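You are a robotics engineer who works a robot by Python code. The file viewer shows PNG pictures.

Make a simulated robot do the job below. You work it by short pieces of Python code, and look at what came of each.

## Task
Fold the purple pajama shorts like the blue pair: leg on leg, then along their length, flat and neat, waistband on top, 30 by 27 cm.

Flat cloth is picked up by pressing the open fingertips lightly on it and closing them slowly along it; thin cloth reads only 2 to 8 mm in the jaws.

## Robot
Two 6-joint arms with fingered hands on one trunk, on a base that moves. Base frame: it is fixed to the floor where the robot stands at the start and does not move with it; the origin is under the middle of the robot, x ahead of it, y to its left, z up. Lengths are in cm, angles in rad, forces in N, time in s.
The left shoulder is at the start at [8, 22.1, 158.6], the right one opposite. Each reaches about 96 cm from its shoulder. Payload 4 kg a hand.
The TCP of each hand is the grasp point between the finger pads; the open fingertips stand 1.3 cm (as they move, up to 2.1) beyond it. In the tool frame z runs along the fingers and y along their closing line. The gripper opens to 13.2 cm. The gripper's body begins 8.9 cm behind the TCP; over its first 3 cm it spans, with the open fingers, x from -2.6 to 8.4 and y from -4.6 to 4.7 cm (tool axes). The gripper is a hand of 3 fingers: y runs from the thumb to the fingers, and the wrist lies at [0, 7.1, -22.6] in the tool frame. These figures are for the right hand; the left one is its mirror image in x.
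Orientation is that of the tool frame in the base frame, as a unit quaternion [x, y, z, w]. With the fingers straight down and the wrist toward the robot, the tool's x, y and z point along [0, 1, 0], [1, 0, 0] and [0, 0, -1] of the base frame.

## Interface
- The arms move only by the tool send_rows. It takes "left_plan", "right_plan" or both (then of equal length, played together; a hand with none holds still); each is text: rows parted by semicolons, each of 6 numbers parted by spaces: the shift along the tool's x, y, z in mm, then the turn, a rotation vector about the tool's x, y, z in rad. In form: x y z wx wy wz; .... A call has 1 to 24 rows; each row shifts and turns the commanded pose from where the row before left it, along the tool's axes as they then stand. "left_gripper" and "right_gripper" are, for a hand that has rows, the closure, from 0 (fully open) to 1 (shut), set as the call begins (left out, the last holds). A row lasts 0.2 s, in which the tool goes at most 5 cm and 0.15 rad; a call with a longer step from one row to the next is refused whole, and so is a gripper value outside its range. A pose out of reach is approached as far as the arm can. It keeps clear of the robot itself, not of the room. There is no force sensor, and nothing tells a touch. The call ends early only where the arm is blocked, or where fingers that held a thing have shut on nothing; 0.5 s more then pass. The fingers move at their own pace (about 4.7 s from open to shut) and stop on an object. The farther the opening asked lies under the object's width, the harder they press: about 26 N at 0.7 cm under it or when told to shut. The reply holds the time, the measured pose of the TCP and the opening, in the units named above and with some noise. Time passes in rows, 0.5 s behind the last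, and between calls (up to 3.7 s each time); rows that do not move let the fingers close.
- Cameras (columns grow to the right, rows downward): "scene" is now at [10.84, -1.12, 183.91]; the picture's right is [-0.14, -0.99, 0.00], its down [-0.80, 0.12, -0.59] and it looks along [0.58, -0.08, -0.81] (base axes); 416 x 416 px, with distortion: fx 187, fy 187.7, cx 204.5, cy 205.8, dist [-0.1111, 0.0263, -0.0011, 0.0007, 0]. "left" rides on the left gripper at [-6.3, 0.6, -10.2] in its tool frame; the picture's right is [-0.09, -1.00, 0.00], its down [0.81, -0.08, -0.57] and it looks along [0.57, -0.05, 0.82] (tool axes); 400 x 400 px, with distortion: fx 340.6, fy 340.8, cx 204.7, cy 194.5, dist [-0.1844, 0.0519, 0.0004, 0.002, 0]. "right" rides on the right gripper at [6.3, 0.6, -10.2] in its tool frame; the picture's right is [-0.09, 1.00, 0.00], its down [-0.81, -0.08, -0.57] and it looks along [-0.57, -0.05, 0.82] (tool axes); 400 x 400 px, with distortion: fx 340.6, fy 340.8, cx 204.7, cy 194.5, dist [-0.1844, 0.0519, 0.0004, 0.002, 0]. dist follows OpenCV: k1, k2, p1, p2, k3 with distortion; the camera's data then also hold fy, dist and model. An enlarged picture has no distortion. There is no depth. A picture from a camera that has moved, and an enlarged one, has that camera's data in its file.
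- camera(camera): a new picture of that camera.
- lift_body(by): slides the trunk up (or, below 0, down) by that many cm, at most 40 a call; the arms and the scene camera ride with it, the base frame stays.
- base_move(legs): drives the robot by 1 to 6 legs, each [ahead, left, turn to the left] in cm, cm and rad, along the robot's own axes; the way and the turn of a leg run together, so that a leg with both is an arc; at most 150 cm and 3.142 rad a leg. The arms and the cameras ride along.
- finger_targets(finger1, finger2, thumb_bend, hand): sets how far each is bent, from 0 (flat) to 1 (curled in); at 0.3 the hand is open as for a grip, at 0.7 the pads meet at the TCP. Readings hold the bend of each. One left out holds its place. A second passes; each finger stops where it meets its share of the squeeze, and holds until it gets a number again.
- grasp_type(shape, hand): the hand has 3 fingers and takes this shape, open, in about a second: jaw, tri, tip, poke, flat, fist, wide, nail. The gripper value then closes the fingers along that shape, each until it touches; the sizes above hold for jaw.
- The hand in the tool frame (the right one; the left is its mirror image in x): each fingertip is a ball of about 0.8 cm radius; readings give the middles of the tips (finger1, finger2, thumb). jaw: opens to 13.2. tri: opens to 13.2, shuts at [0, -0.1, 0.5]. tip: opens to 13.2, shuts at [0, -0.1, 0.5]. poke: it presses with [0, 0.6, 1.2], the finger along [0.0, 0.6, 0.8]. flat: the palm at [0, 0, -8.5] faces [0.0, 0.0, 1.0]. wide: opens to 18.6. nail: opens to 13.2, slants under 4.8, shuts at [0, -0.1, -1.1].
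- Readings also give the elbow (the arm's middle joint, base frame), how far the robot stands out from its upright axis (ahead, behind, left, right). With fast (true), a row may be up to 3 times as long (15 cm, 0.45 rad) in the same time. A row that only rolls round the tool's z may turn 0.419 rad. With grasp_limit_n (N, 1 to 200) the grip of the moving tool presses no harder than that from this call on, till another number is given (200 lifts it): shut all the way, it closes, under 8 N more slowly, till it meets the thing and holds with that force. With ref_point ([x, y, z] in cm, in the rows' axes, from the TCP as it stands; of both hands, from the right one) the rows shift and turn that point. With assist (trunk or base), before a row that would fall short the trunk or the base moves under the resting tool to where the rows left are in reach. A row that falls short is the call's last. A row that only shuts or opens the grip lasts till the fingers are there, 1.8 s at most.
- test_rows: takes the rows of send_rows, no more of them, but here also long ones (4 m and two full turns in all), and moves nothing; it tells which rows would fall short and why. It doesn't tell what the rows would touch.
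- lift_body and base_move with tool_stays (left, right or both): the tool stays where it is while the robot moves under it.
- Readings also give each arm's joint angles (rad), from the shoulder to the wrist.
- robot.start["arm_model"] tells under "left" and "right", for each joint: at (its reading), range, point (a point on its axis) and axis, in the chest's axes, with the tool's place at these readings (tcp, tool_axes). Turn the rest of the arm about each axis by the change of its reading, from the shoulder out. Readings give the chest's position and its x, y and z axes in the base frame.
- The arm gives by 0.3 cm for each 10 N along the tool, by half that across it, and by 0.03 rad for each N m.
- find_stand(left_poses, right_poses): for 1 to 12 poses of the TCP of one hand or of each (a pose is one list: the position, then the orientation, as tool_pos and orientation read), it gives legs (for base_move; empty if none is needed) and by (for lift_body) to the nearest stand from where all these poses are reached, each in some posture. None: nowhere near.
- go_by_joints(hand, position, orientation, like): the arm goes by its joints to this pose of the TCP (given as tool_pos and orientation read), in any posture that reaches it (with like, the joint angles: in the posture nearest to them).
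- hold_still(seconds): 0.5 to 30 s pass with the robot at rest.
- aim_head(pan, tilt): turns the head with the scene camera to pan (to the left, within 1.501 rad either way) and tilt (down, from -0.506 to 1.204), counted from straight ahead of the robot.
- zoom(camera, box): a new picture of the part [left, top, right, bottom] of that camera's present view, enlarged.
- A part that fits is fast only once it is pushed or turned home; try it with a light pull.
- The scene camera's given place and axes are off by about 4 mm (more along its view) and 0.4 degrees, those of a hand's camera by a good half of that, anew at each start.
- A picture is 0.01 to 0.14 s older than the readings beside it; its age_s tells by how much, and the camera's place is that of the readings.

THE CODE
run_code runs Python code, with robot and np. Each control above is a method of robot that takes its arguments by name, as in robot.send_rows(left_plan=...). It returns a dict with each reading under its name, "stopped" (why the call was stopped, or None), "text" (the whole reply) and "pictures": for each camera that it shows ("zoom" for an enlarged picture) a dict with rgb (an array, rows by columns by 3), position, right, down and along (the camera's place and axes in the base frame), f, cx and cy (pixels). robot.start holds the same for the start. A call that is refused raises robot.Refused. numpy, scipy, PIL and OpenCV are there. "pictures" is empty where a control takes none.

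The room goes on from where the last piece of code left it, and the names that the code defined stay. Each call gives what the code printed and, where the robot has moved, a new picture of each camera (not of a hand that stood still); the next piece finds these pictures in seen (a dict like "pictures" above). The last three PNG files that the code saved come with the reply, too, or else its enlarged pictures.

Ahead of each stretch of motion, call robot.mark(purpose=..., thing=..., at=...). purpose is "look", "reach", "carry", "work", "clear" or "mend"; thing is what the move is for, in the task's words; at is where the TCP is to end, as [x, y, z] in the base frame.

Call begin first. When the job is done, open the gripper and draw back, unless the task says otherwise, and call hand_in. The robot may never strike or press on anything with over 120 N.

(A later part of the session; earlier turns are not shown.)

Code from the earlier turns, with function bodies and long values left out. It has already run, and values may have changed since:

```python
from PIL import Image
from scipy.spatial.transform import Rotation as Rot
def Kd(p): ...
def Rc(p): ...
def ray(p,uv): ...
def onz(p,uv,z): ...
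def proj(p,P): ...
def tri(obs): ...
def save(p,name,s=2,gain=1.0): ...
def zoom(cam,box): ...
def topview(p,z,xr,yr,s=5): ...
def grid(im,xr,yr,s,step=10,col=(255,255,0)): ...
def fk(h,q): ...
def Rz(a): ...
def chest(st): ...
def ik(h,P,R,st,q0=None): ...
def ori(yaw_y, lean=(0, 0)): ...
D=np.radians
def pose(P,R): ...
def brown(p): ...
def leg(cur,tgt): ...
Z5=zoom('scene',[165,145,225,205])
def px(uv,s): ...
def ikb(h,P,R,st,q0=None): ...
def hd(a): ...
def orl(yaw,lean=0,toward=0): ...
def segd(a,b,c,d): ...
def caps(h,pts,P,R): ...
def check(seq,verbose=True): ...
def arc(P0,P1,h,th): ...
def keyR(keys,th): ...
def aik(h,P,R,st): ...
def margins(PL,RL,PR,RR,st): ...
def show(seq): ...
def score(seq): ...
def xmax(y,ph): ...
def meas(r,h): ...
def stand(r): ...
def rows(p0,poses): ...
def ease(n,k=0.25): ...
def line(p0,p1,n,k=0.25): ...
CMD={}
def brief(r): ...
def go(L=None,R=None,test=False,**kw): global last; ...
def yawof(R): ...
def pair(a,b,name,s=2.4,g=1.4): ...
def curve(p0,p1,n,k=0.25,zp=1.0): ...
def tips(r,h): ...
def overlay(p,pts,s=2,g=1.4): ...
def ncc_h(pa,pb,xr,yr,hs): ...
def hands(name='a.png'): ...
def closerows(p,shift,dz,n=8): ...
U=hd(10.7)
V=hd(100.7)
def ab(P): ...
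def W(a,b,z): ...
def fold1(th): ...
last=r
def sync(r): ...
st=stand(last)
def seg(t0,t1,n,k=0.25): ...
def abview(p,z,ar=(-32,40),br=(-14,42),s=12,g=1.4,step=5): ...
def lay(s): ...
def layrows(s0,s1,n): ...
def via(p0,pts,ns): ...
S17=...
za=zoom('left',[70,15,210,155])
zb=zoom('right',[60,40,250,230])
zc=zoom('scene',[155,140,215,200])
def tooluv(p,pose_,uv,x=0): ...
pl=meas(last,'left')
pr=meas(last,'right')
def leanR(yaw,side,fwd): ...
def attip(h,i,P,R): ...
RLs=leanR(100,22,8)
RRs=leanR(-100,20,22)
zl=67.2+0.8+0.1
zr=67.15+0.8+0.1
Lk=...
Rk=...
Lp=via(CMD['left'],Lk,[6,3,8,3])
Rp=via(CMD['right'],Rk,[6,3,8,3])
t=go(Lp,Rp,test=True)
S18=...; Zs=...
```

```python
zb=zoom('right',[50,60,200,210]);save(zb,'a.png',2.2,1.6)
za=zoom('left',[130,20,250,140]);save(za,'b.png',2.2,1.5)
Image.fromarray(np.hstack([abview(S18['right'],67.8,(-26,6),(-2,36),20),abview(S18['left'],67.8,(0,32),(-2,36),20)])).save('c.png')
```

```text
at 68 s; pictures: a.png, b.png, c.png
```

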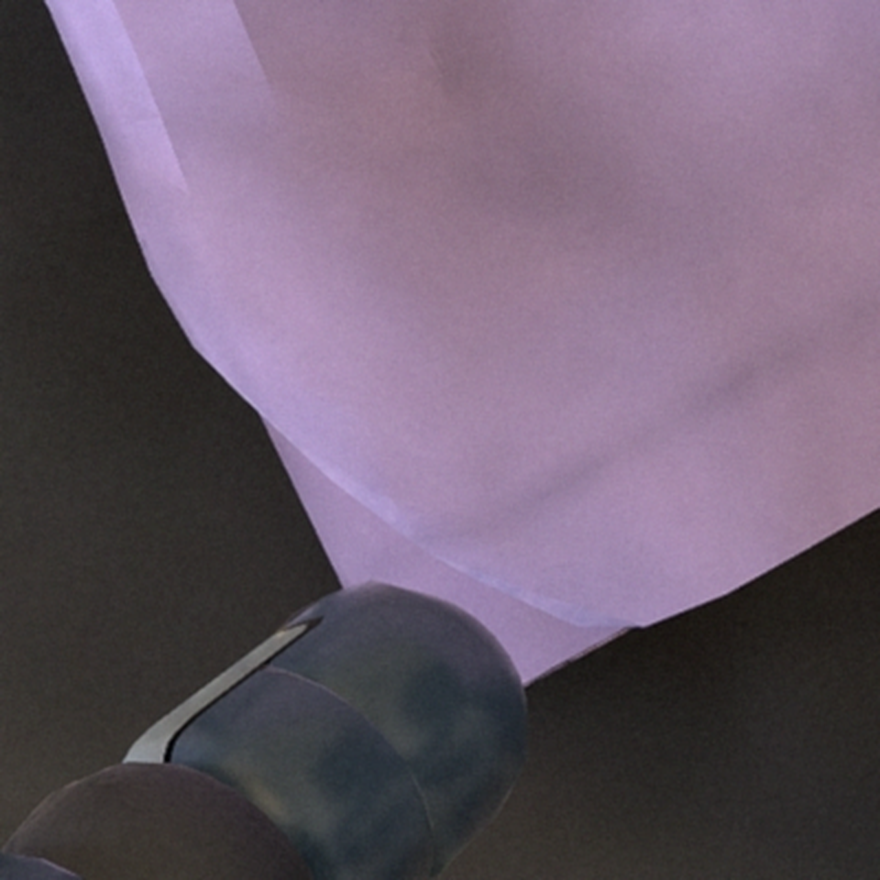

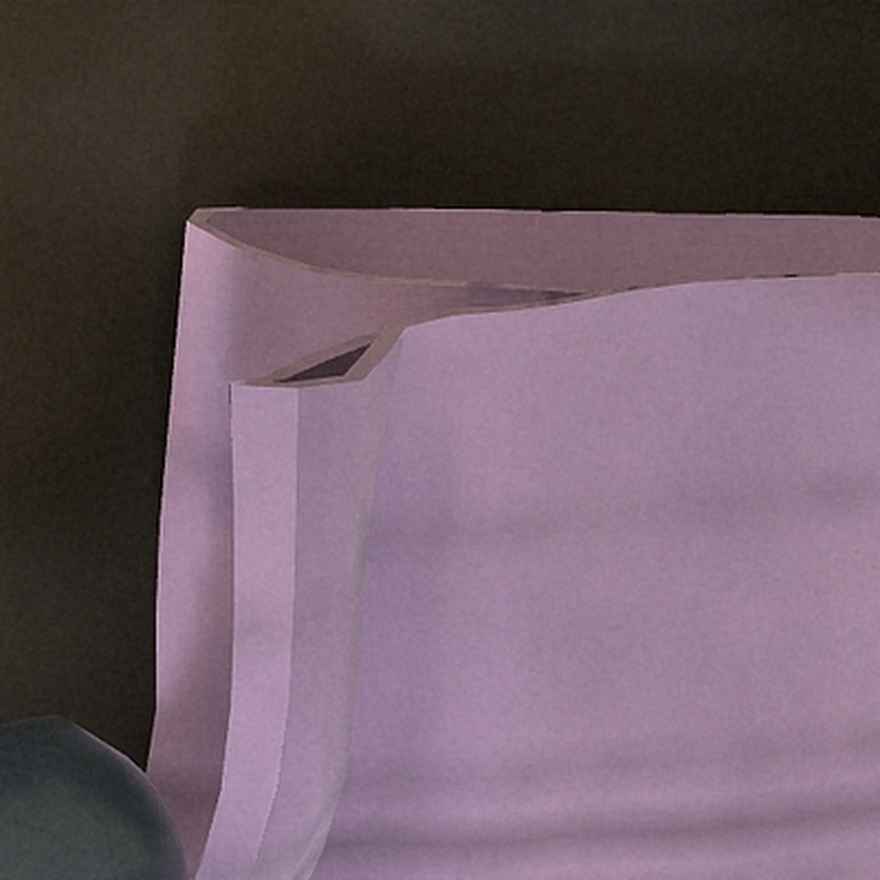

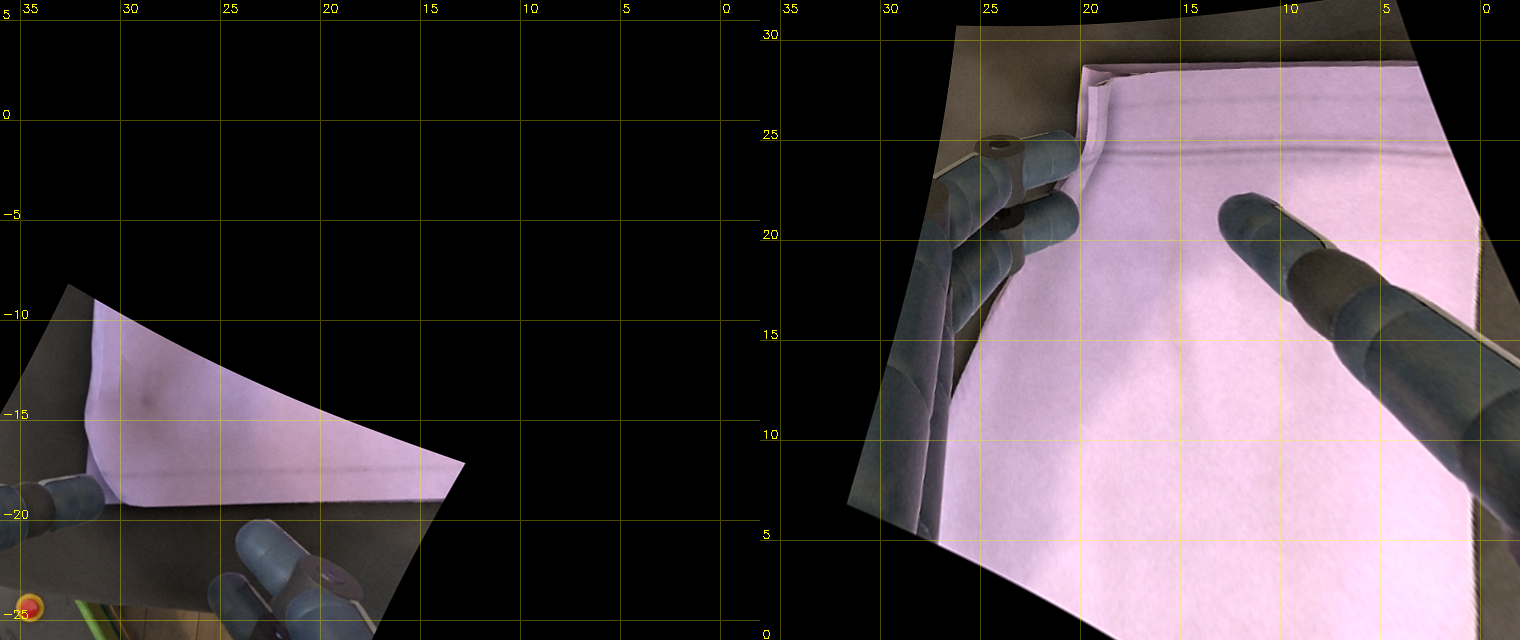

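```python
Zb=zoom('scene',[145,92,215,162]);save(Zb,'a.png',2.4,1.3)
def R2(fwd): return leanR(10.7-180,0,fwd)
path2=[(27.2,68.3,-4),(28,73,3),(29,78,10),(26,85,18),(17,90,25),(8,91.5,30),(-3,81,42),(-15,70.5,52)]
def parkR(st_):
    c,Rb=chest(st_);P=c+Rb@np.array([46,-24,0]);P[2]=88;return P,Rb@orl(-95,35,0)
res=[]
for y in(-10,-5,0,5,10):
    for ph in(-1.0,-0.88,-0.7,-0.5,-0.3):
        for zc in(108,113,119):
            s_=(xmax(y,ph)-1,y,ph,zc);sq=[(W(a,11,z_),R2(f),*parkR(s_),s_) for a,z_,f in path2]
            res.append((round(float(score(sq)),2),np.round(s_,2).tolist()))
res.sort(reverse=True);print(res[:14])
for s_ in(res[0][1],(40.3,2,-0.88,113)):
    print(s_);show([(W(a,11,z_),R2(f),*parkR(s_),s_) for a,z_,f in path2])
```

```text
[(0.52, [42.0, -10.0, -1.0, 119.0]), (0.52, [41.75, -5.0, -1.0, 119.0]), (0.52, [41.61, -10.0, -0.88, 119.0]), (0.52, [41.5, 0.0, -1.0, 119.0]), (0.52, [41.49, -10.0, -0.7, 119.0]), (0.52, [41.36, -5.0, -0.88, 119.0]), (0.52, [41.25, 5.0, -1.0, 119.0]), (0.52, [41.24, -5.0, -0.7, 119.0]), (0.52, [41.11, 0.0, -0.88, 119.0]), (0.52, [41.0, 10.0, -1.0, 119.0]), (0.52, [40.86, 5.0, -0.88, 119.0]), (0.49, [42.05, -10.0, -0.5, 119.0]), (0.4, [40.99, 0.0, -0.7, 119.0]), (-0.23, [40.61, 10.0, -0.88, 119.0])]
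[42.0, -10.0, -1.0, 119.0]
L r7.0 j0.17 [ 0.9  0.6  1.1 -0.2 -1.1 -2.8] [89. -7. 90.] |R r42.6 j0.05 [ 0.3 -0.   2.5  0.9 -1.9  1.7] [ 28. -31.  81.] gap 45 tr 7
L r10.3 j0.16 [ 0.9  0.6  1.3 -0.2 -1.1 -2.8] [88. -7. 89.] |R r42.6 j0.05 [ 0.3 -0.   2.5  0.9 -1.9  1.7] [ 28. -31.  81.] gap 45 tr 7
L r13.2 j0.15 [ 0.9  0.5  1.4 -0.2 -1.1 -2.8] [87. -7. 89.] |R r42.6 j0.05 [ 0.3 -0.   2.5  0.9 -1.9  1.7] [ 28. -31.  81.] gap 45 tr 7
L r20.1 j0.14 [ 0.9  0.5  1.7 -0.3 -1.2 -2.9] [85. -8. 87.] |R r42.6 j0.05 [ 0.3 -0.   2.5  0.9 -1.9  1.7] [ 28. -31.  81.] gap 44 tr 7
L r31.1 j0.14 [ 0.8  0.3  2.1 -0.4 -1.3 -2.9] [79. -8. 84.] |R r42.6 j0.05 [ 0.3 -0.   2.5  0.9 -1.9  1.7] [ 28. -31.  81.] gap 42 tr 7
L r39.8 j0.14 [ 0.6  0.1  2.4 -0.5 -1.4 -2.8] [72. -7. 82.] |R r42.6 j0.05 [ 0.3 -0.   2.5  0.9 -1.9  1.7] [ 28. -31.  81.] gap 37 tr 7
L r39.4 j0.15 [ 0.2 -0.5  2.4 -1.2 -1.1 -2.1] [55.  4. 84.] |R r42.6 j0.05 [ 0.3 -0.   2.5  0.9 -1.9  1.7] [ 28. -31.  81.] gap 33 tr 2
L r28.8 j0.30 [-0.5 -0.6  2.1 -1.6 -1.7 -1.5] [64. 13. 86.] |R r42.6 j0.05 [ 0.3 -0.   2.5  0.9 -1.9  1.7] [ 28. -31.  81.] gap 28 tr 7
(40.3, 2, -0.88, 113)
L r4.2 j0.40 [ 0.6  0.8  0.9 -0.3 -1.2 -2.6] [91.  1. 90.] |R r44.7 j-0.03 [ 0.3  0.1  2.6  1.  -2.   1.9] [ 32. -27.  76.] gap 45 tr 8
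L r7.0 j0.39 [ 0.5  0.8  1.1 -0.4 -1.2 -2.6] [90.  1. 89.] |R r44.7 j-0.03 [ 0.3  0.1  2.6  1.  -2.   1.9] [ 32. -27.  76.] gap 45 tr 8
L r9.4 j0.37 [ 0.5  0.8  1.2 -0.4 -1.2 -2.6] [89.  0. 88.] |R r44.7 j-0.03 [ 0.3  0.1  2.6  1.  -2.   1.9] [ 32. -27.  76.] gap 45 tr 8
L r15.2 j0.33 [ 0.5  0.7  1.5 -0.5 -1.3 -2.7] [87. -0. 86.] |R r44.7 j-0.03 [ 0.3  0.1  2.6  1.  -2.   1.9] [ 32. -27.  76.] gap 44 tr 8
L r24.5 j0.28 [ 0.4  0.5  1.9 -0.6 -1.5 -2.7] [82. -2. 83.] |R r44.7 j-0.03 [ 0.3  0.1  2.6  1.  -2.   1.9] [ 32. -27.  76.] gap 43 tr 8
L r31.8 j0.28 [ 0.2  0.4  2.2 -0.8 -1.6 -2.7] [77. -2. 80.] |R r44.7 j-0.03 [ 0.3  0.1  2.6  1.  -2.   1.9] [ 32. -27.  76.] gap 39 tr 8
L r33.6 j0.34 [-0.2 -0.   2.2 -1.2 -1.4 -2.3] [64.  7. 75.] |R r44.7 j-0.03 [ 0.3  0.1  2.6  1.  -2.   1.9] [ 32. -27.  76.] gap 31 tr 6
L r25.9 j0.36 [-0.6 -0.2  2.  -1.6 -1.6 -1.8] [62. 13. 75.] |R r44.7 j-0.03 [ 0.3  0.1  2.6  1.  -2.   1.9] [ 32. -27.  76.] gap 23 tr 6
at 68 s; pictures: a.png
```

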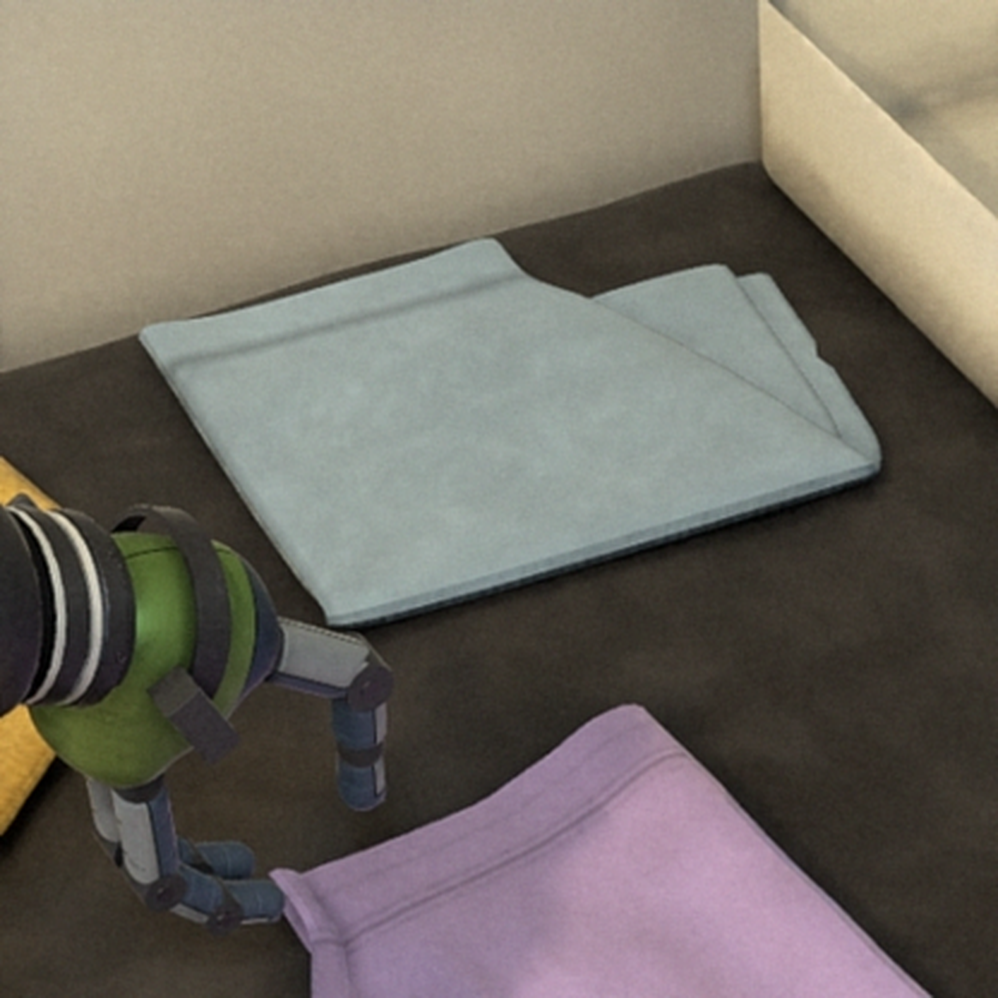

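```python
for nm,o in {'fl':[(Z5,px((145,266),2.4)),(Zb,px((140,331),2.4))],'fr':[(Z5,px((501,225),2.4)),(Zb,px((494,238),2.4))],'nl':[(Z5,px((195,642),2.4)),(Zb,px((328,622),2.4))],'hemtop':[(Z5,px((703,298),2.4)),(Zb,px((726,264),2.4))],'hemlow':[(Z5,px((742,315),2.4)),(Zb,px((768,274),2.4))]}.items():
    X,e=tri(o);print(nm,X.round(1),e)
C=(40.2,2,-0.88,113.07)
def ride(P,R,frm,to):
    c0,R0_=chest(frm);c1,R1_=chest(to);M=R1_@R0_.T;return c1+M@(np.array(P)-c0),M@R
def parkR(st_):
    c,Rb=chest(st_);P=c+Rb@np.array([59,-20,0]);P[2]=82;return P,Rb@orl(-90,32,0)
hov=ride(W(24,11,77),R2(4),C,st)
n=22;ss=ease(n,0.15);p0=CMD['left'];Lp=[]
for s in ss:
    s=min(s,1);P=p0[0]+(hov[0]-p0[0])*s+np.sin(np.pi*s)*(np.array([0,0,5.])-2*U)+np.array([0,0,2.5])*np.sin(np.pi*s**0.5)
    Lp.append((P,leanR(100+(-169.3-100)*s,22*(1-s)**2,8-4*s+26*np.sin(np.pi*s))))
pk=parkR(st);Rp=[(P+np.array([0,0,3.])*np.sin(np.pi*min(s,1)**0.6),R) for (P,R),s in zip(line(CMD['right'],pk,n,0.15),ss)]
show([(*a,*b,st) for a,b in list(zip(Lp,Rp))[1::2]])
print(max(np.linalg.norm(Rot.from_matrix(a[1].T@b[1]).as_rotvec()) for a,b in zip(Lp,Lp[1:])))
t=go(Lp,Rp,test=True)
```

```text
fl [171.4  -6.8  66.5] [0.12, 0.12]
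fr [172.  -26.1  66.4] [0.17, 0.17]
nl [144.7  -8.   66.8] [0.19, 0.19]
hemtop [165.1 -36.3  66.2] [0.08, 0.08]
hemlow [164.1 -38.2  65.7] [0.1, 0.1]
L r8.7 j0.56 [ 0.7  0.7  1.2  0.9 -1.5  1.7] [87. 19. 87.] |R r27.5 j0.33 [-0.9  0.2  2.   0.4 -1.7  1.8] [38. -3. 77.] gap 12 tr 2
L r9.6 j0.27 [ 0.6  0.7  1.3  0.8 -1.7  1.4] [88. 18. 88.] |R r30.0 j0.27 [-0.8  0.2  2.1  0.5 -1.7  1.8] [37. -4. 77.] gap 16 tr 3
L r10.1 j0.00 [ 0.6  0.8  1.3  0.6 -2.   1. ] [88. 16. 89.] |R r32.0 j0.23 [-0.7  0.2  2.2  0.5 -1.8  1.8] [36. -5. 77.] gap 19 tr 4
L r10.3 j-0.19 [ 0.5  0.8  1.3  0.2 -2.2  0.6] [88. 14. 90.] |R r33.4 j0.20 [-0.6  0.2  2.2  0.5 -1.8  1.8] [36. -6. 77.] gap 21 tr 5
L r10.1 j-0.27 [ 0.5  0.8  1.3 -0.2 -2.3  0. ] [88. 12. 91.] |R r34.3 j0.18 [-0.5  0.2  2.3  0.6 -1.8  1.8] [35. -7. 77.] gap 24 tr 6
L r9.9 j-0.21 [ 0.4  0.8  1.3 -0.6 -2.2 -0.6] [87. 11. 90.] |R r34.7 j0.17 [-0.3  0.2  2.3  0.6 -1.8  1.8] [35. -8. 77.] gap 27 tr 6
L r10.1 j-0.04 [ 0.4  0.8  1.3 -0.9 -2.  -1.1] [85. 11. 89.] |R r34.5 j0.16 [-0.2  0.2  2.3  0.7 -1.8  1.7] [ 34. -10.  77.] gap 30 tr 7
L r10.8 j0.19 [ 0.4  0.7  1.3 -0.9 -1.8 -1.5] [84. 11. 88.] |R r33.8 j0.15 [-0.1  0.2  2.2  0.7 -1.9  1.7] [ 34. -11.  77.] gap 34 tr 7
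L r11.7 j0.42 [ 0.4  0.7  1.4 -0.8 -1.6 -2. ] [84. 12. 87.] |R r32.7 j0.15 [-0.   0.2  2.2  0.8 -1.9  1.7] [ 34. -13.  77.] gap 40 tr 8
L r11.9 j0.58 [ 0.5  0.7  1.4 -0.6 -1.4 -2.4] [84. 14. 86.] |R r31.3 j0.16 [ 0.1  0.3  2.2  0.8 -1.8  1.7] [ 34. -14.  78.] gap 43 tr 8
L r11.5 j0.36 [ 0.5  0.7  1.4 -0.4 -1.4 -2.6] [85. 15. 87.] |R r30.5 j0.16 [ 0.1  0.3  2.1  0.8 -1.8  1.7] [ 33. -15.  78.] gap 44 tr 9
0.26358056682769826
left hand would fall short: row 7, 8, 9, 10, 11, 12, 13, 14, 15, 16, 17, 18, 19, 20, 21, 22 (row 7: joint 5 at its end (1 is at the shoulder); short by 0.9 cm and 0.244 rad; another posture of the arm reaches the last pose; with assist the robot looks for a place from which the rows are in reach)
left fingertips at the last pose, as now bent (base frame): [[120.5, 5.9, 76.3], [120.9, 3.5, 76.3], [126.2, 5.7, 76.8]]
right fingertips at the last pose, as now bent (base frame): [[58.6, -44.6, 82.0], [57.4, -42.9, 80.7], [62.8, -39.7, 81.4]]
at 68 s; pictures: scene
```

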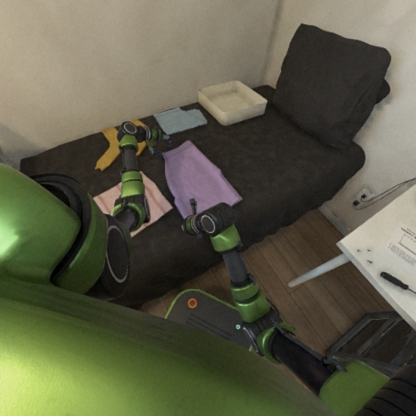

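```python
Lp=[]
for s in ss:
    s=min(s,1);P=p0[0]+(hov[0]-p0[0])*s+np.sin(np.pi*s)*(np.array([0,0,2.])+5*U)+np.array([0,0,2.5])*np.sin(np.pi*s**0.5)
    Lp.append((P,leanR(100+(-169.3-100)*s,22*(1-s)**2,8-4*s+41*np.sin(np.pi*s**0.9))))
show([(*a,*b,st) for a,b in list(zip(Lp,Rp))[1::2]])
print(max(np.linalg.norm(Rot.from_matrix(a[1].T@b[1]).as_rotvec()) for a,b in zip(Lp,Lp[1:])))
t=go(Lp,Rp,test=True)
if 'every row is in reach' in t['text']:
    robot.mark(purpose='reach',thing='waistband of the purple pajama shorts',at=W(27,11,68.2).tolist())
    r=go(Lp,Rp,fast=True,left_gripper=0.58)
    if r['stopped'] is None:
        r=robot.base_move(legs=[leg(r['robot x, y, heading'],C[:3])]);sync(r);brief(r);last=r;st=stand(r)
        print(ab(last['left_tool_pos']))
        S19=hands();Zs=zoom('scene',[115,125,245,255]);save(Zs,'b.png',2.4,1.2)
```

```text
L r8.9 j0.61 [ 0.7  0.7  1.2  0.9 -1.4  1.7] [86. 19. 87.] |R r27.5 j0.33 [-0.9  0.2  2.   0.4 -1.7  1.8] [38. -3. 77.] gap 12 tr 2
L r9.7 j0.41 [ 0.6  0.7  1.3  0.7 -1.6  1.3] [87. 18. 87.] |R r30.0 j0.27 [-0.8  0.2  2.1  0.5 -1.7  1.8] [37. -4. 77.] gap 15 tr 3
L r9.8 j0.24 [ 0.6  0.7  1.3  0.4 -1.8  0.9] [87. 17. 88.] |R r32.0 j0.23 [-0.7  0.2  2.2  0.5 -1.8  1.8] [36. -5. 77.] gap 18 tr 4
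L r9.2 j0.14 [ 0.5  0.8  1.2  0.  -1.9  0.5] [87. 15. 89.] |R r33.4 j0.20 [-0.6  0.2  2.2  0.5 -1.8  1.8] [36. -6. 77.] gap 21 tr 5
L r8.1 j0.10 [ 0.5  0.8  1.2 -0.3 -1.9  0. ] [87. 13. 90.] |R r34.3 j0.18 [-0.5  0.2  2.3  0.6 -1.8  1.8] [35. -7. 77.] gap 24 tr 6
L r7.2 j0.12 [ 0.4  0.8  1.1 -0.7 -1.9 -0.4] [87. 12. 90.] |R r34.7 j0.17 [-0.3  0.2  2.3  0.6 -1.8  1.8] [35. -8. 77.] gap 27 tr 6
L r7.2 j0.21 [ 0.4  0.8  1.1 -0.9 -1.8 -0.8] [86. 11. 89.] |R r34.5 j0.16 [-0.2  0.2  2.3  0.7 -1.8  1.7] [ 34. -10.  77.] gap 31 tr 7
L r8.3 j0.37 [ 0.4  0.7  1.2 -1.  -1.6 -1.3] [85. 12. 88.] |R r33.8 j0.15 [-0.1  0.2  2.2  0.7 -1.9  1.7] [ 34. -11.  77.] gap 35 tr 7
L r10.1 j0.54 [ 0.4  0.7  1.3 -0.9 -1.5 -1.9] [84. 13. 87.] |R r32.7 j0.15 [-0.   0.2  2.2  0.8 -1.9  1.7] [ 34. -13.  77.] gap 40 tr 8
L r11.4 j0.60 [ 0.5  0.7  1.4 -0.6 -1.4 -2.4] [85. 14. 86.] |R r31.3 j0.16 [ 0.1  0.3  2.2  0.8 -1.8  1.7] [ 34. -14.  78.] gap 43 tr 8
L r11.5 j0.36 [ 0.5  0.7  1.4 -0.4 -1.4 -2.6] [85. 15. 87.] |R r30.5 j0.16 [ 0.1  0.3  2.1  0.8 -1.8  1.7] [ 33. -15.  78.] gap 44 tr 9
0.2862534025233756
every row is in reach
left fingertips at the last pose, as now bent (base frame): [[120.5, 5.8, 76.3], [120.9, 3.4, 76.3], [126.2, 5.7, 76.8]]
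right fingertips at the last pose, as now bent (base frame): [[58.6, -44.6, 82.0], [57.4, -42.9, 80.7], [62.8, -39.7, 81.4]]
t 72.7 stopped None stand (37.88, 17.04, -0.883, 113.08)
  left [123.3    5.06  76.95] err [-0.18 -0.1  -0.05] [-0.001  0.002  0.005] open 5.54 [[-1.21, 3.54, 0.51], [1.19, 3.51, 0.5], [-0.05, -3.67, 0.34]] [0.54, 0.54, 0.53] [0.506, 0.67, 0.0, 1.403, -0.386, -1.401, -2.642]
  right [ 60.14 -41.62  81.78] err [-0.05 -0.   -0.22] [-0.002  0.001 -0.004] open 4.48 [[1.12, 3.11, 0.45], [-1.16, 2.96, 0.56], [0.05, -3.27, 0.42]] [0.56, 0.57, 0.57] [0.141, 0.271, 0.0, 2.147, 0.805, -1.85, 1.688]
t 74.8 stopped None stand (40.85, 1.91, -0.879, 113.08)
  left [125.64  -9.73  76.98] err [ 0.    0.   -0.12] [0. 0. 0.] open 5.54 [[-1.21, 3.54, 0.51], [1.19, 3.51, 0.5], [-0.05, -3.67, 0.34]] [0.54, 0.54, 0.53] [0.506, 0.67, 0.0, 1.403, -0.387, -1.401, -2.641]
  right [ 62.58 -56.51  81.81] err [ 0.    0.   -0.12] [0. 0. 0.] open 4.48 [[1.12, 3.11, 0.45], [-1.16, 2.96, 0.56], [0.05, -3.27, 0.42]] [0.56, 0.57, 0.57] [0.141, 0.271, 0.0, 2.147, 0.805, -1.85, 1.688]
[23.78551963 10.94411055]
at 75 s; pictures: scene, right, left, a.png, b.png
```

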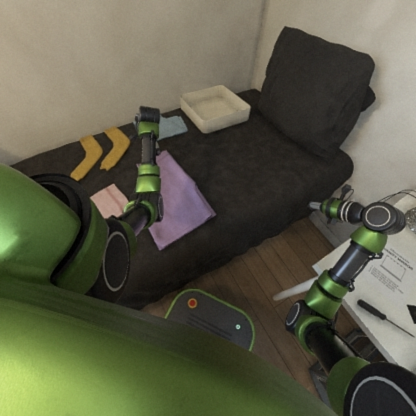

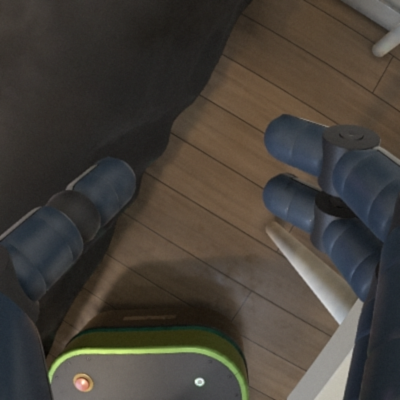

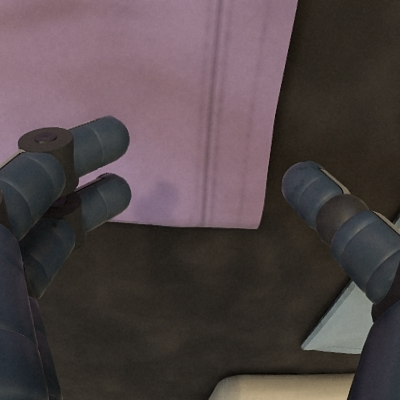

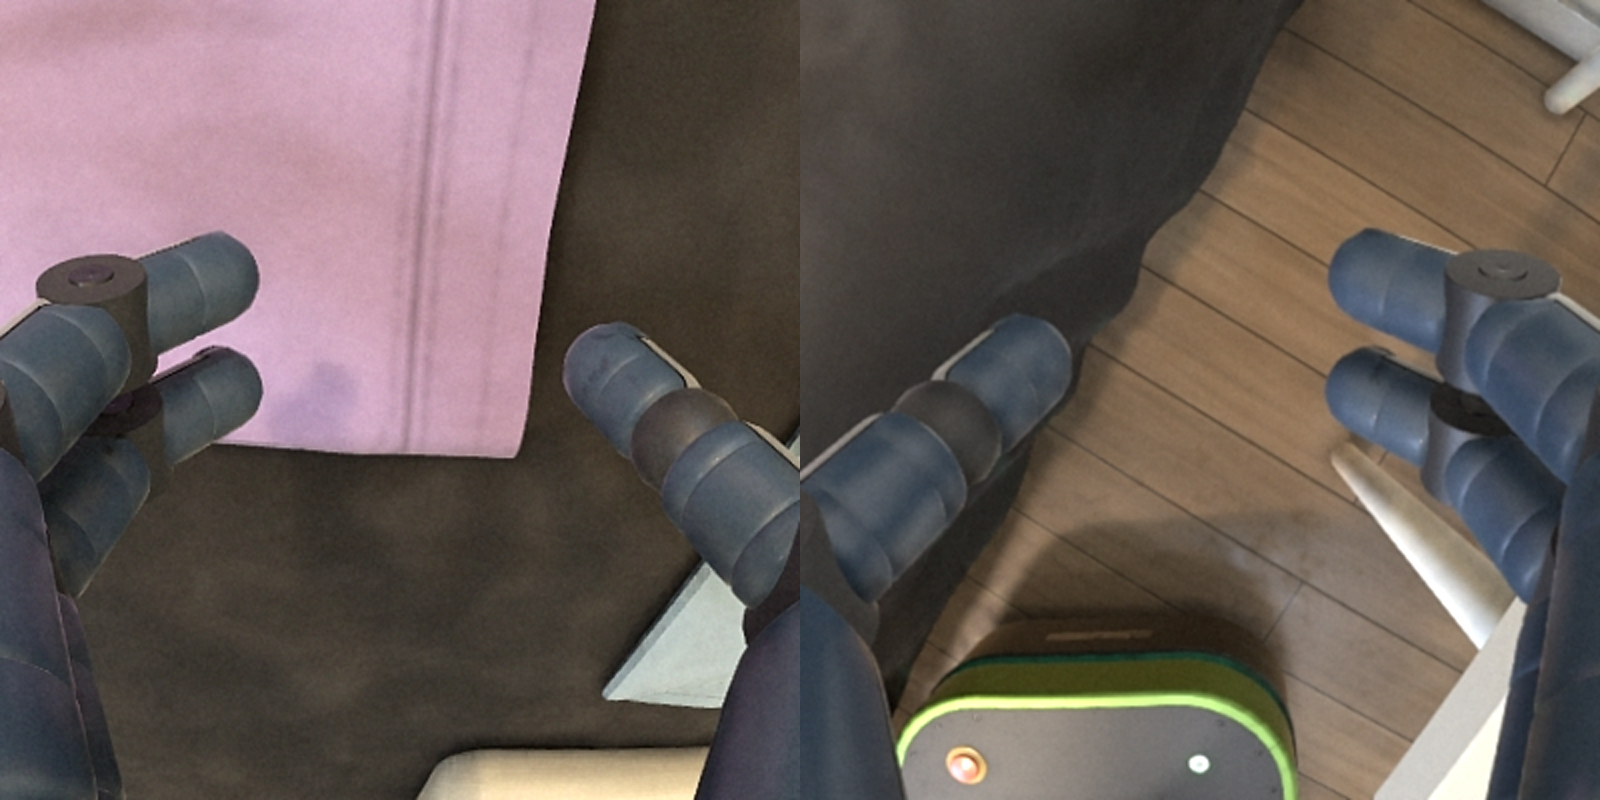

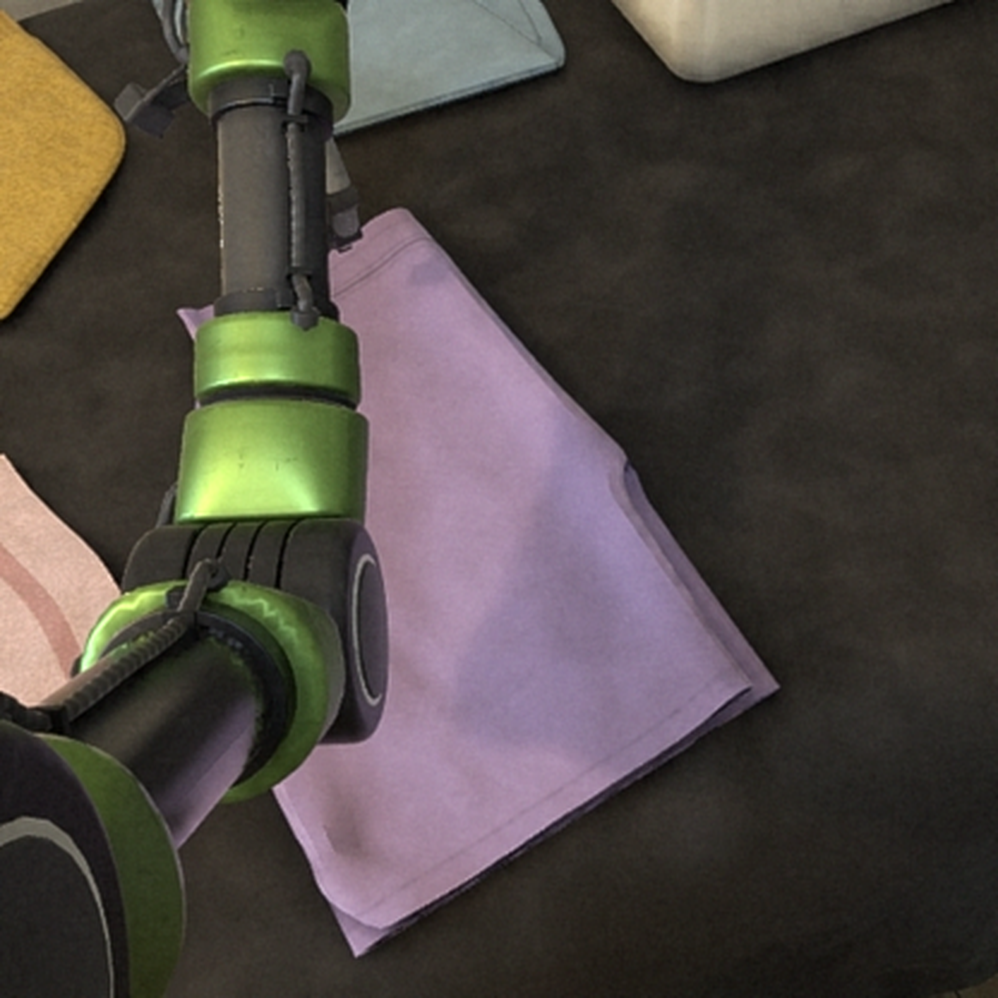

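```python
print([ab(onz(S19['left'],px(uv,2),67.4)).round(1) for uv in[(595,3),(575,110),(553,220),(530,380),(517,457)]])
RG=R2(-4);PG=W(26.4,11,68.12)
Lp=curve(CMD['left'],(PG+[0,0,1.2],RG),5,0.3,1.5)+line((PG+[0,0,1.2],RG),(PG,RG),2,0)
r=go(Lp)
print(ab(last['left_tool_pos']),tips(last,'left').round(2))
def lcam(name='a.png'):
    p=robot.camera(camera='left')['pictures']['left'];save(p,name,2.2,1.4);return p
L20=lcam()
```

```text
[array([28.9, 16.5]), array([29. , 13.5]), array([29., 10.]), array([29.5,  4. ]), array([29.7,  0.3])]
t 76.5 stopped None stand (40.85, 1.91, -0.879, 113.08)
  left [128.27  -9.21  68.16] err [ 0.07 -0.02  0.04] [-0.    -0.     0.002] open 5.56 [[-1.21, 3.54, 0.51], [1.19, 3.51, 0.5], [-0.05, -3.67, 0.34]] [0.53, 0.54, 0.53] [0.555, 0.766, 0.0, 0.993, -0.312, -1.208, -2.601]
  right [ 62.59 -56.53  81.79] err [ 0.01 -0.02 -0.14] [0. 0. 0.] open 4.48 [[1.12, 3.11, 0.45], [-1.16, 2.96, 0.56], [0.05, -3.27, 0.42]] [0.56, 0.57, 0.57] [0.141, 0.271, 0.0, 2.147, 0.805, -1.85, 1.688]
[26.46633793 10.96676601] [[124.54  -8.69  67.9 ]
 [125.02 -11.04  67.91]
 [131.83  -8.48  67.57]]
at 77 s; pictures: scene, left, a.png
```

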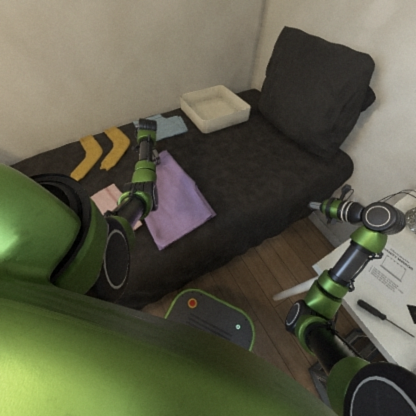

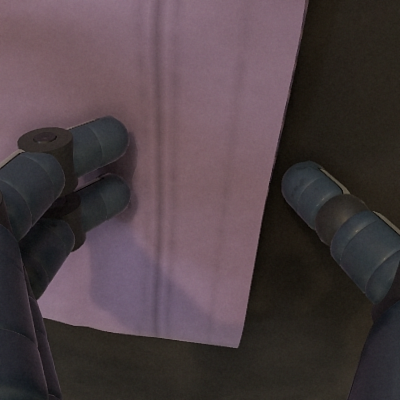

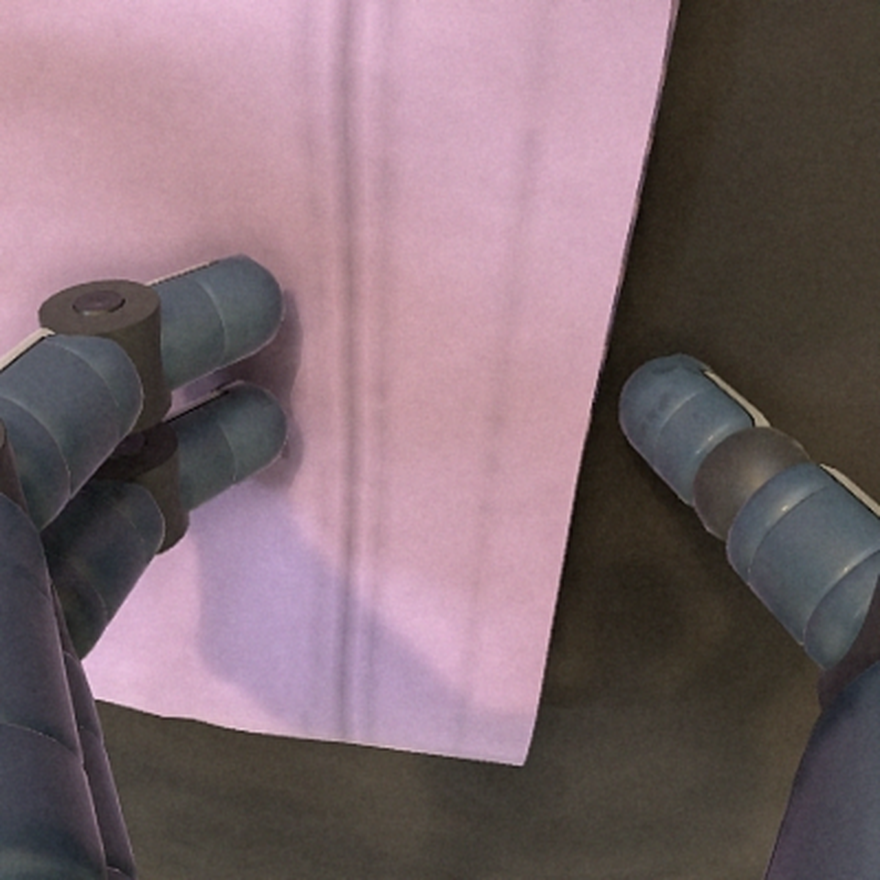

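```python
RG=R2(-5.2);PG=W(26.4,11,68.04)
r=go(line(CMD['left'],(PG,RG),1,0))
print(tips(last,'left').round(2))
```

```text
t 77.1 stopped None stand (40.85, 1.91, -0.879, 113.08)
  left [128.33  -9.2   68.23] err [ 0.13 -0.01  0.19] [ 0.004 -0.008  0.002] open 5.51 [[-1.21, 3.63, 0.47], [1.21, 3.6, 0.66], [-0.02, -3.64, 0.37]] [0.53, 0.53, 0.53] [0.559, 0.782, 0.0, 0.969, -0.307, -1.211, -2.602]
  right [ 62.56 -56.54  81.78] err [-0.02 -0.03 -0.15] [ 0.002 -0.001 -0.001] open 4.48 [[1.12, 3.11, 0.45], [-1.16, 2.96, 0.56], [0.05, -3.27, 0.42]] [0.56, 0.57, 0.57] [0.141, 0.271, 0.0, 2.145, 0.805, -1.85, 1.688]
[[124.51  -8.7   68.06]
 [124.98 -11.07  67.87]
 [131.86  -8.51  67.56]]
at 77 s; pictures: scene
```

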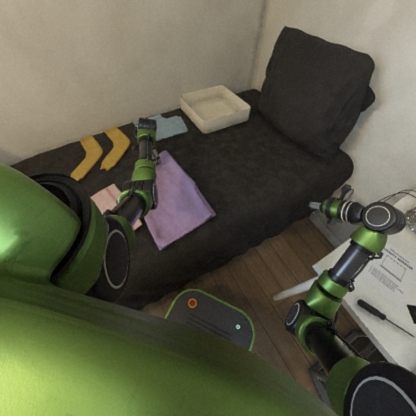

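```python
RG=R2(-3.6)
robot.mark(purpose='work',thing='pinch the waistband of the purple pajama shorts',at=W(24.5,11,68.3).tolist())
zs=[68.17,68.17,68.17,68.17,68.18,68.2,68.24,68.3,68.36,68.42,68.45,68.45]
as_=[26.3,26.05,25.8,25.55,25.3,25.05,24.8,24.6,24.45,24.4,24.4,24.4]
r=go([(W(a,11,z_),RG) for a,z_ in zip(as_,zs)],left_gripper=1)
print(tips(last,'left').round(2));L21=lcam()
```

```text
t 80.1 stopped None stand (40.85, 1.91, -0.879, 113.08)
  left [126.32  -9.53  68.58] err [0.09 0.03 0.13] [-0.001 -0.005  0.002] open 0.62 [[-1.19, 0.5, 0.77], [1.18, 0.59, 0.57], [0.06, -2.33, 0.54]] [0.71, 0.71, 0.62] [0.539, 0.702, 0.0, 1.121, -0.319, -1.265, -2.602]
  right [ 62.55 -56.54  81.79] err [-0.03 -0.03 -0.14] [ 0.002 -0.001 -0.001] open 4.48 [[1.12, 3.11, 0.45], [-1.16, 2.96, 0.56], [0.05, -3.27, 0.42]] [0.56, 0.57, 0.57] [0.141, 0.271, 0.0, 2.145, 0.805, -1.85, 1.688]
[[125.56  -8.46  67.84]
 [125.93 -10.81  68.05]
 [128.59  -9.16  67.9 ]]
at 80 s; pictures: scene, left, a.png
```

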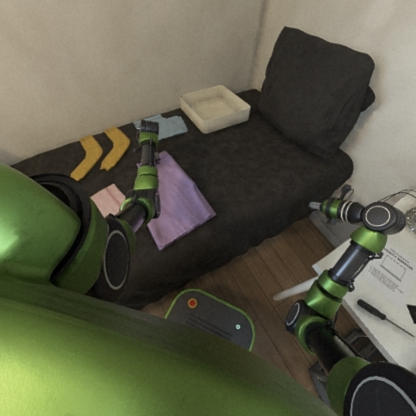

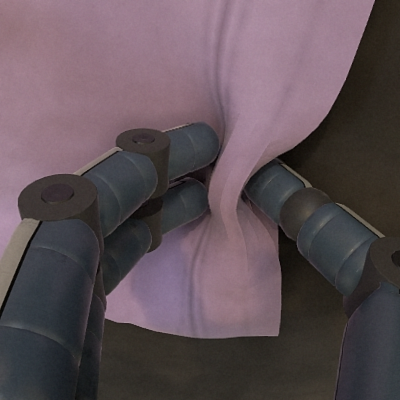

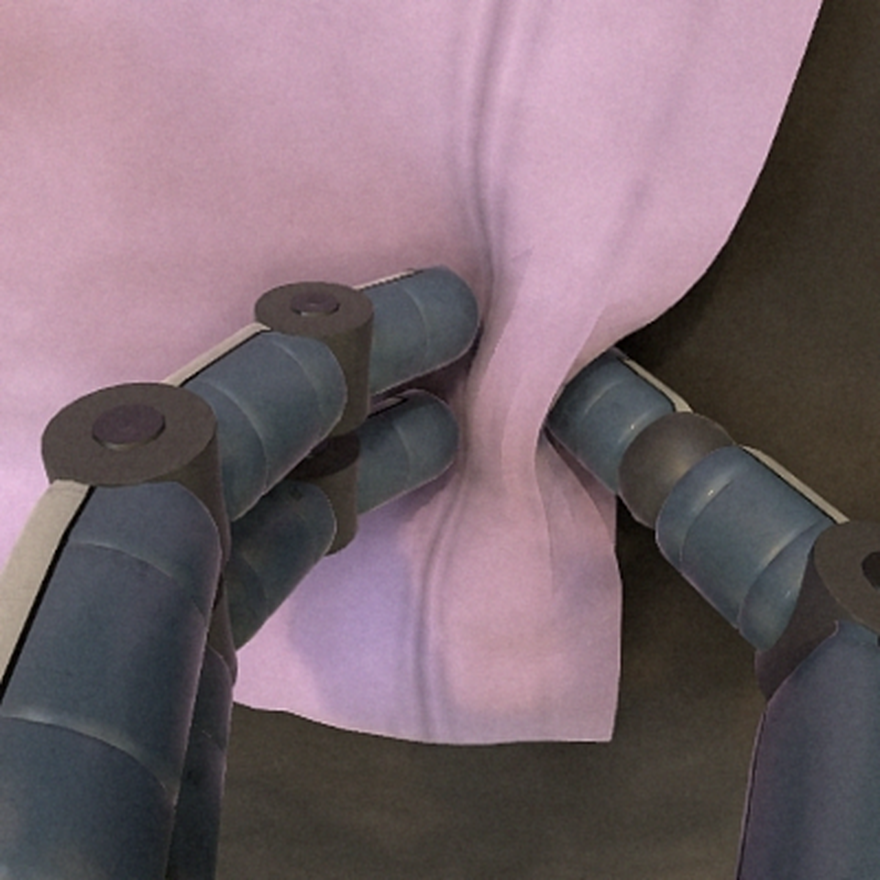

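```python
r=go([(W(24.5,11,z_),RG) for z_ in (68.7,68.85,68.9,68.9,68.9)],left_gripper=1)
print(tips(last,'left').round(2));L22=lcam('c.png')
robot.mark(purpose='work',thing='fold the purple pajama shorts along their length',at=W(-15,10,70.5).tolist())
r=go(line(CMD['left'],(W(26.5,10.6,74),R2(2)),6))
print(tips(last,'left').round(2));L23=lcam()
Zs=zoom('scene',[115,125,245,255]);save(Zs,'b.png',2.4,1.2)
```

```text
t 81.8 stopped None stand (40.86, 1.91, -0.879, 113.07)
  left [126.23  -9.55  68.67] err [-0.1  -0.01 -0.23] [-0.002  0.004  0.002] open 0.7 [[-1.28, 0.25, 0.5], [1.25, 0.32, 0.36], [0.0, -1.57, 0.16]] [0.72, 0.72, 0.64] [0.539, 0.703, 0.0, 1.122, -0.316, -1.274, -2.606]
  right [ 62.58 -56.54  81.79] err [ 0.   -0.03 -0.14] [0. 0. 0.] open 4.48 [[1.12, 3.11, 0.45], [-1.16, 2.96, 0.56], [0.05, -3.27, 0.42]] [0.56, 0.57, 0.57] [0.141, 0.271, 0.0, 2.147, 0.805, -1.85, 1.688]
[[125.71  -8.35  68.19]
 [126.13 -10.84  68.33]
 [127.76  -9.26  68.41]]
t 83.5 stopped None stand (40.85, 1.91, -0.879, 113.07)
  left [128.39  -9.55  73.76] err [ 0.02  0.01 -0.24] [ 0.004 -0.     0.   ] open 0.7 [[-1.28, 0.25, 0.5], [1.21, 0.25, 0.4], [0.0, -1.57, 0.16]] [0.72, 0.72, 0.64] [0.531, 0.733, 0.0, 1.199, -0.367, -1.29, -2.621]
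  right [ 62.6  -56.53  81.79] err [ 0.02 -0.02 -0.14] [0. 0. 0.] open 4.48 [[1.12, 3.11, 0.45], [-1.16, 2.96, 0.56], [0.05, -3.27, 0.42]] [0.56, 0.57, 0.57] [0.141, 0.271, 0.0, 2.147, 0.805, -1.85, 1.688]
[[127.92  -8.33  73.26]
 [128.38 -10.78  73.35]
 [129.94  -9.26  73.66]]
at 83 s; pictures: scene, left, c.png, a.png, b.png
```

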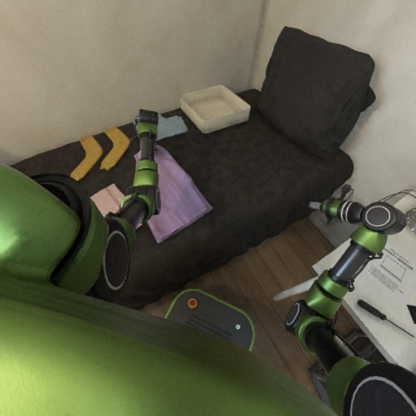

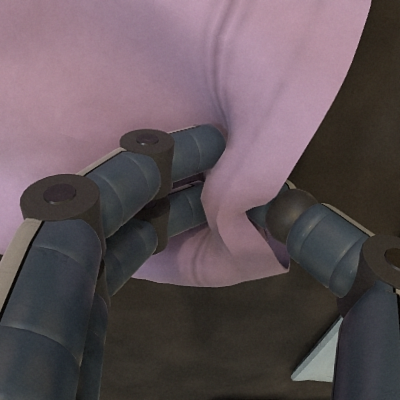

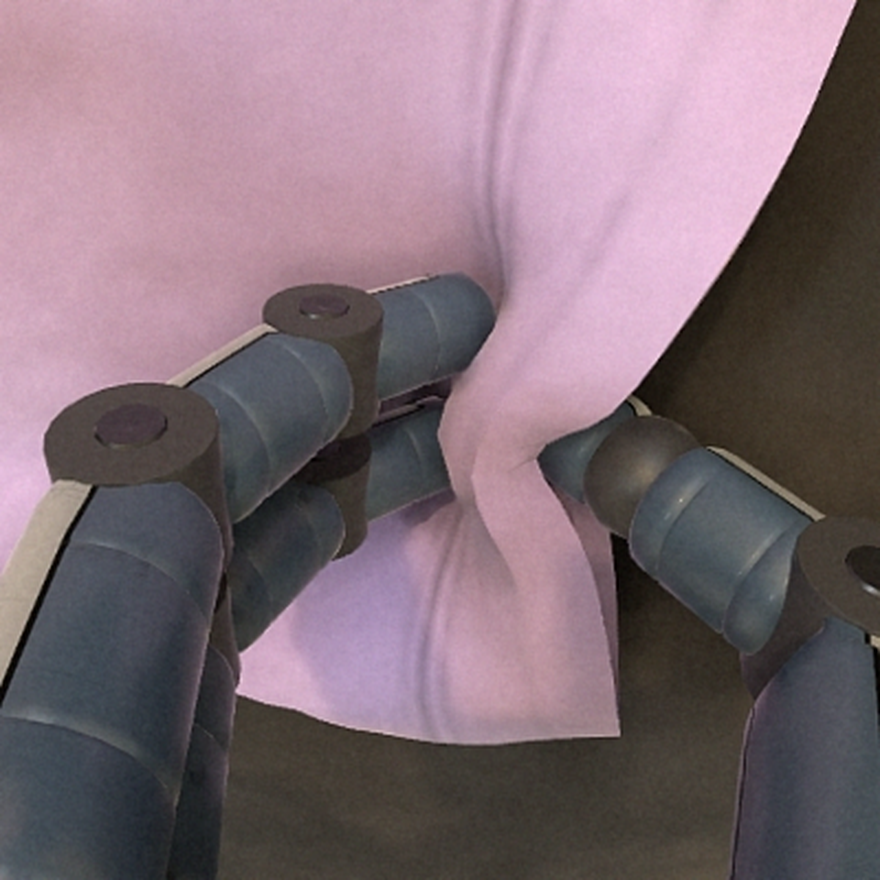

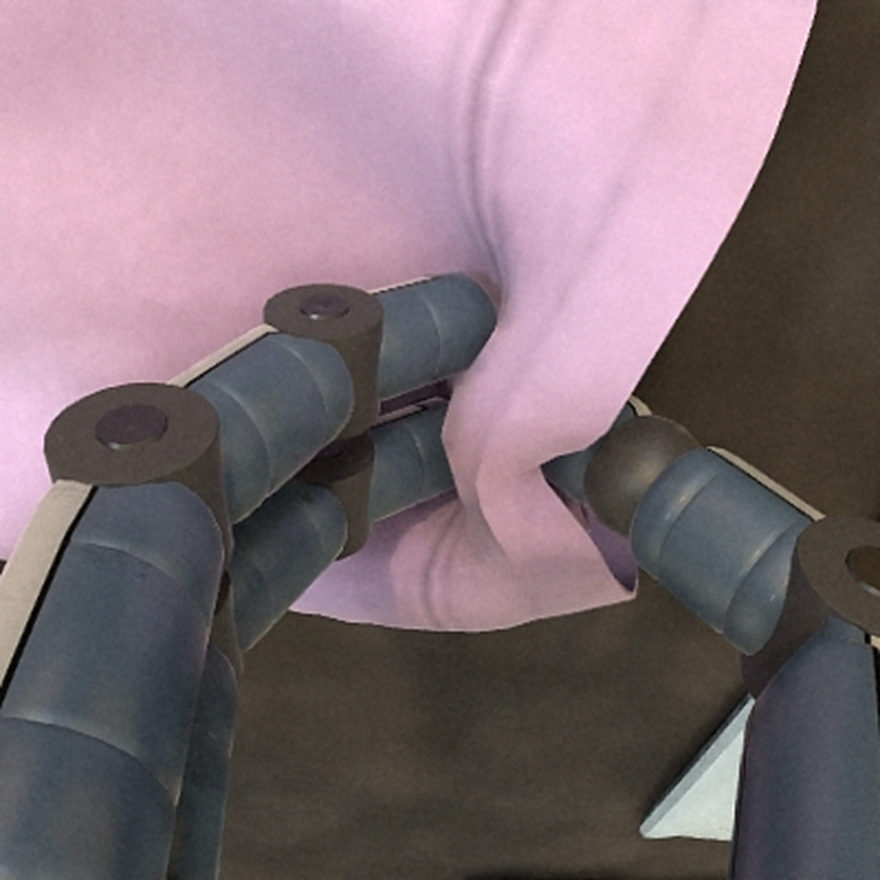

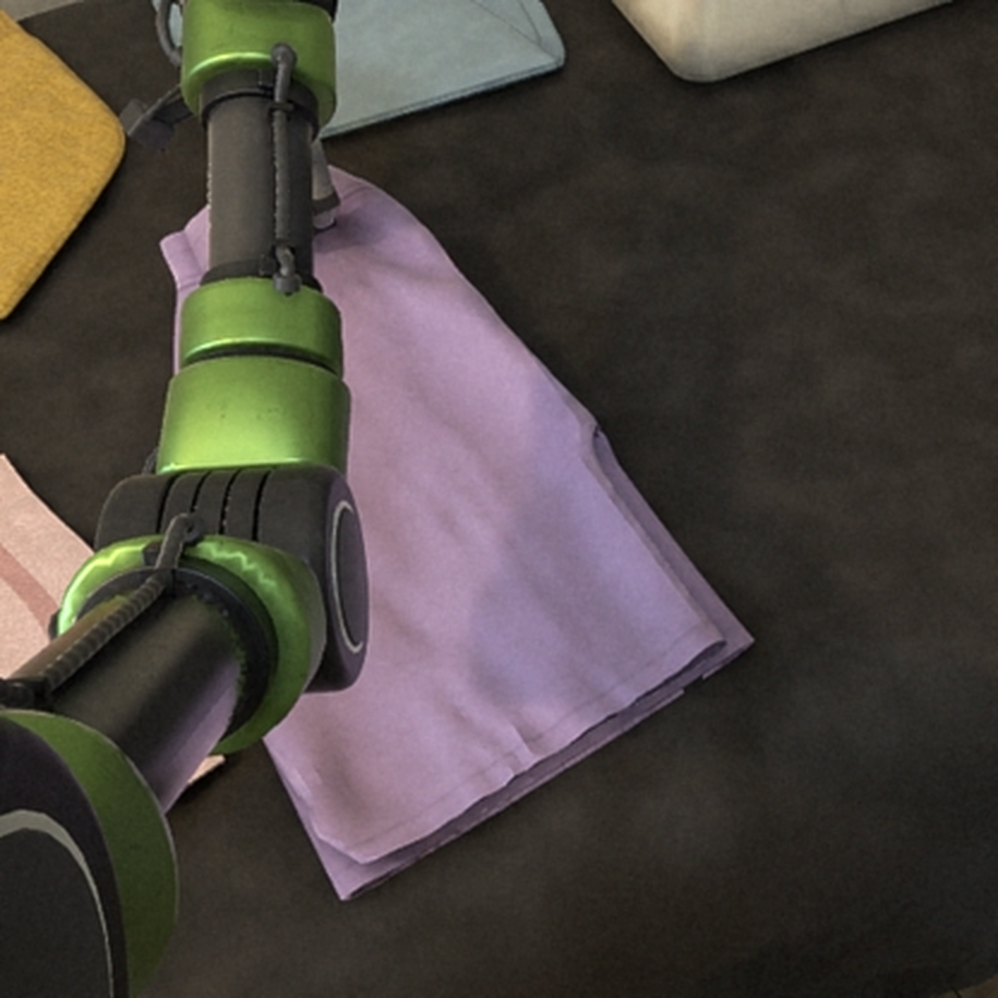

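```python
Zq=zoom('scene',[125,135,185,195]);save(Zq,'a.png',2.2,1.5)
for nm,uv,z_ in[('low out',(344,900),66.9),('low in',(754,641),67),('top in',(724,642),68),('top out',(362,863),68.3)]:
    print(nm,ab(onz(Zs,px(uv,2.4),z_)).round(1))
Zq2=zoom('left',[180,120,340,280]);save(Zq2,'b.png',2.2,1.5)
```

```text
low out [-16.4  30.7]
low in [-16.1   2.8]
top in [-15.6   4.7]
top out [-15.8  29. ]
at 83 s; pictures: a.png, b.png
```

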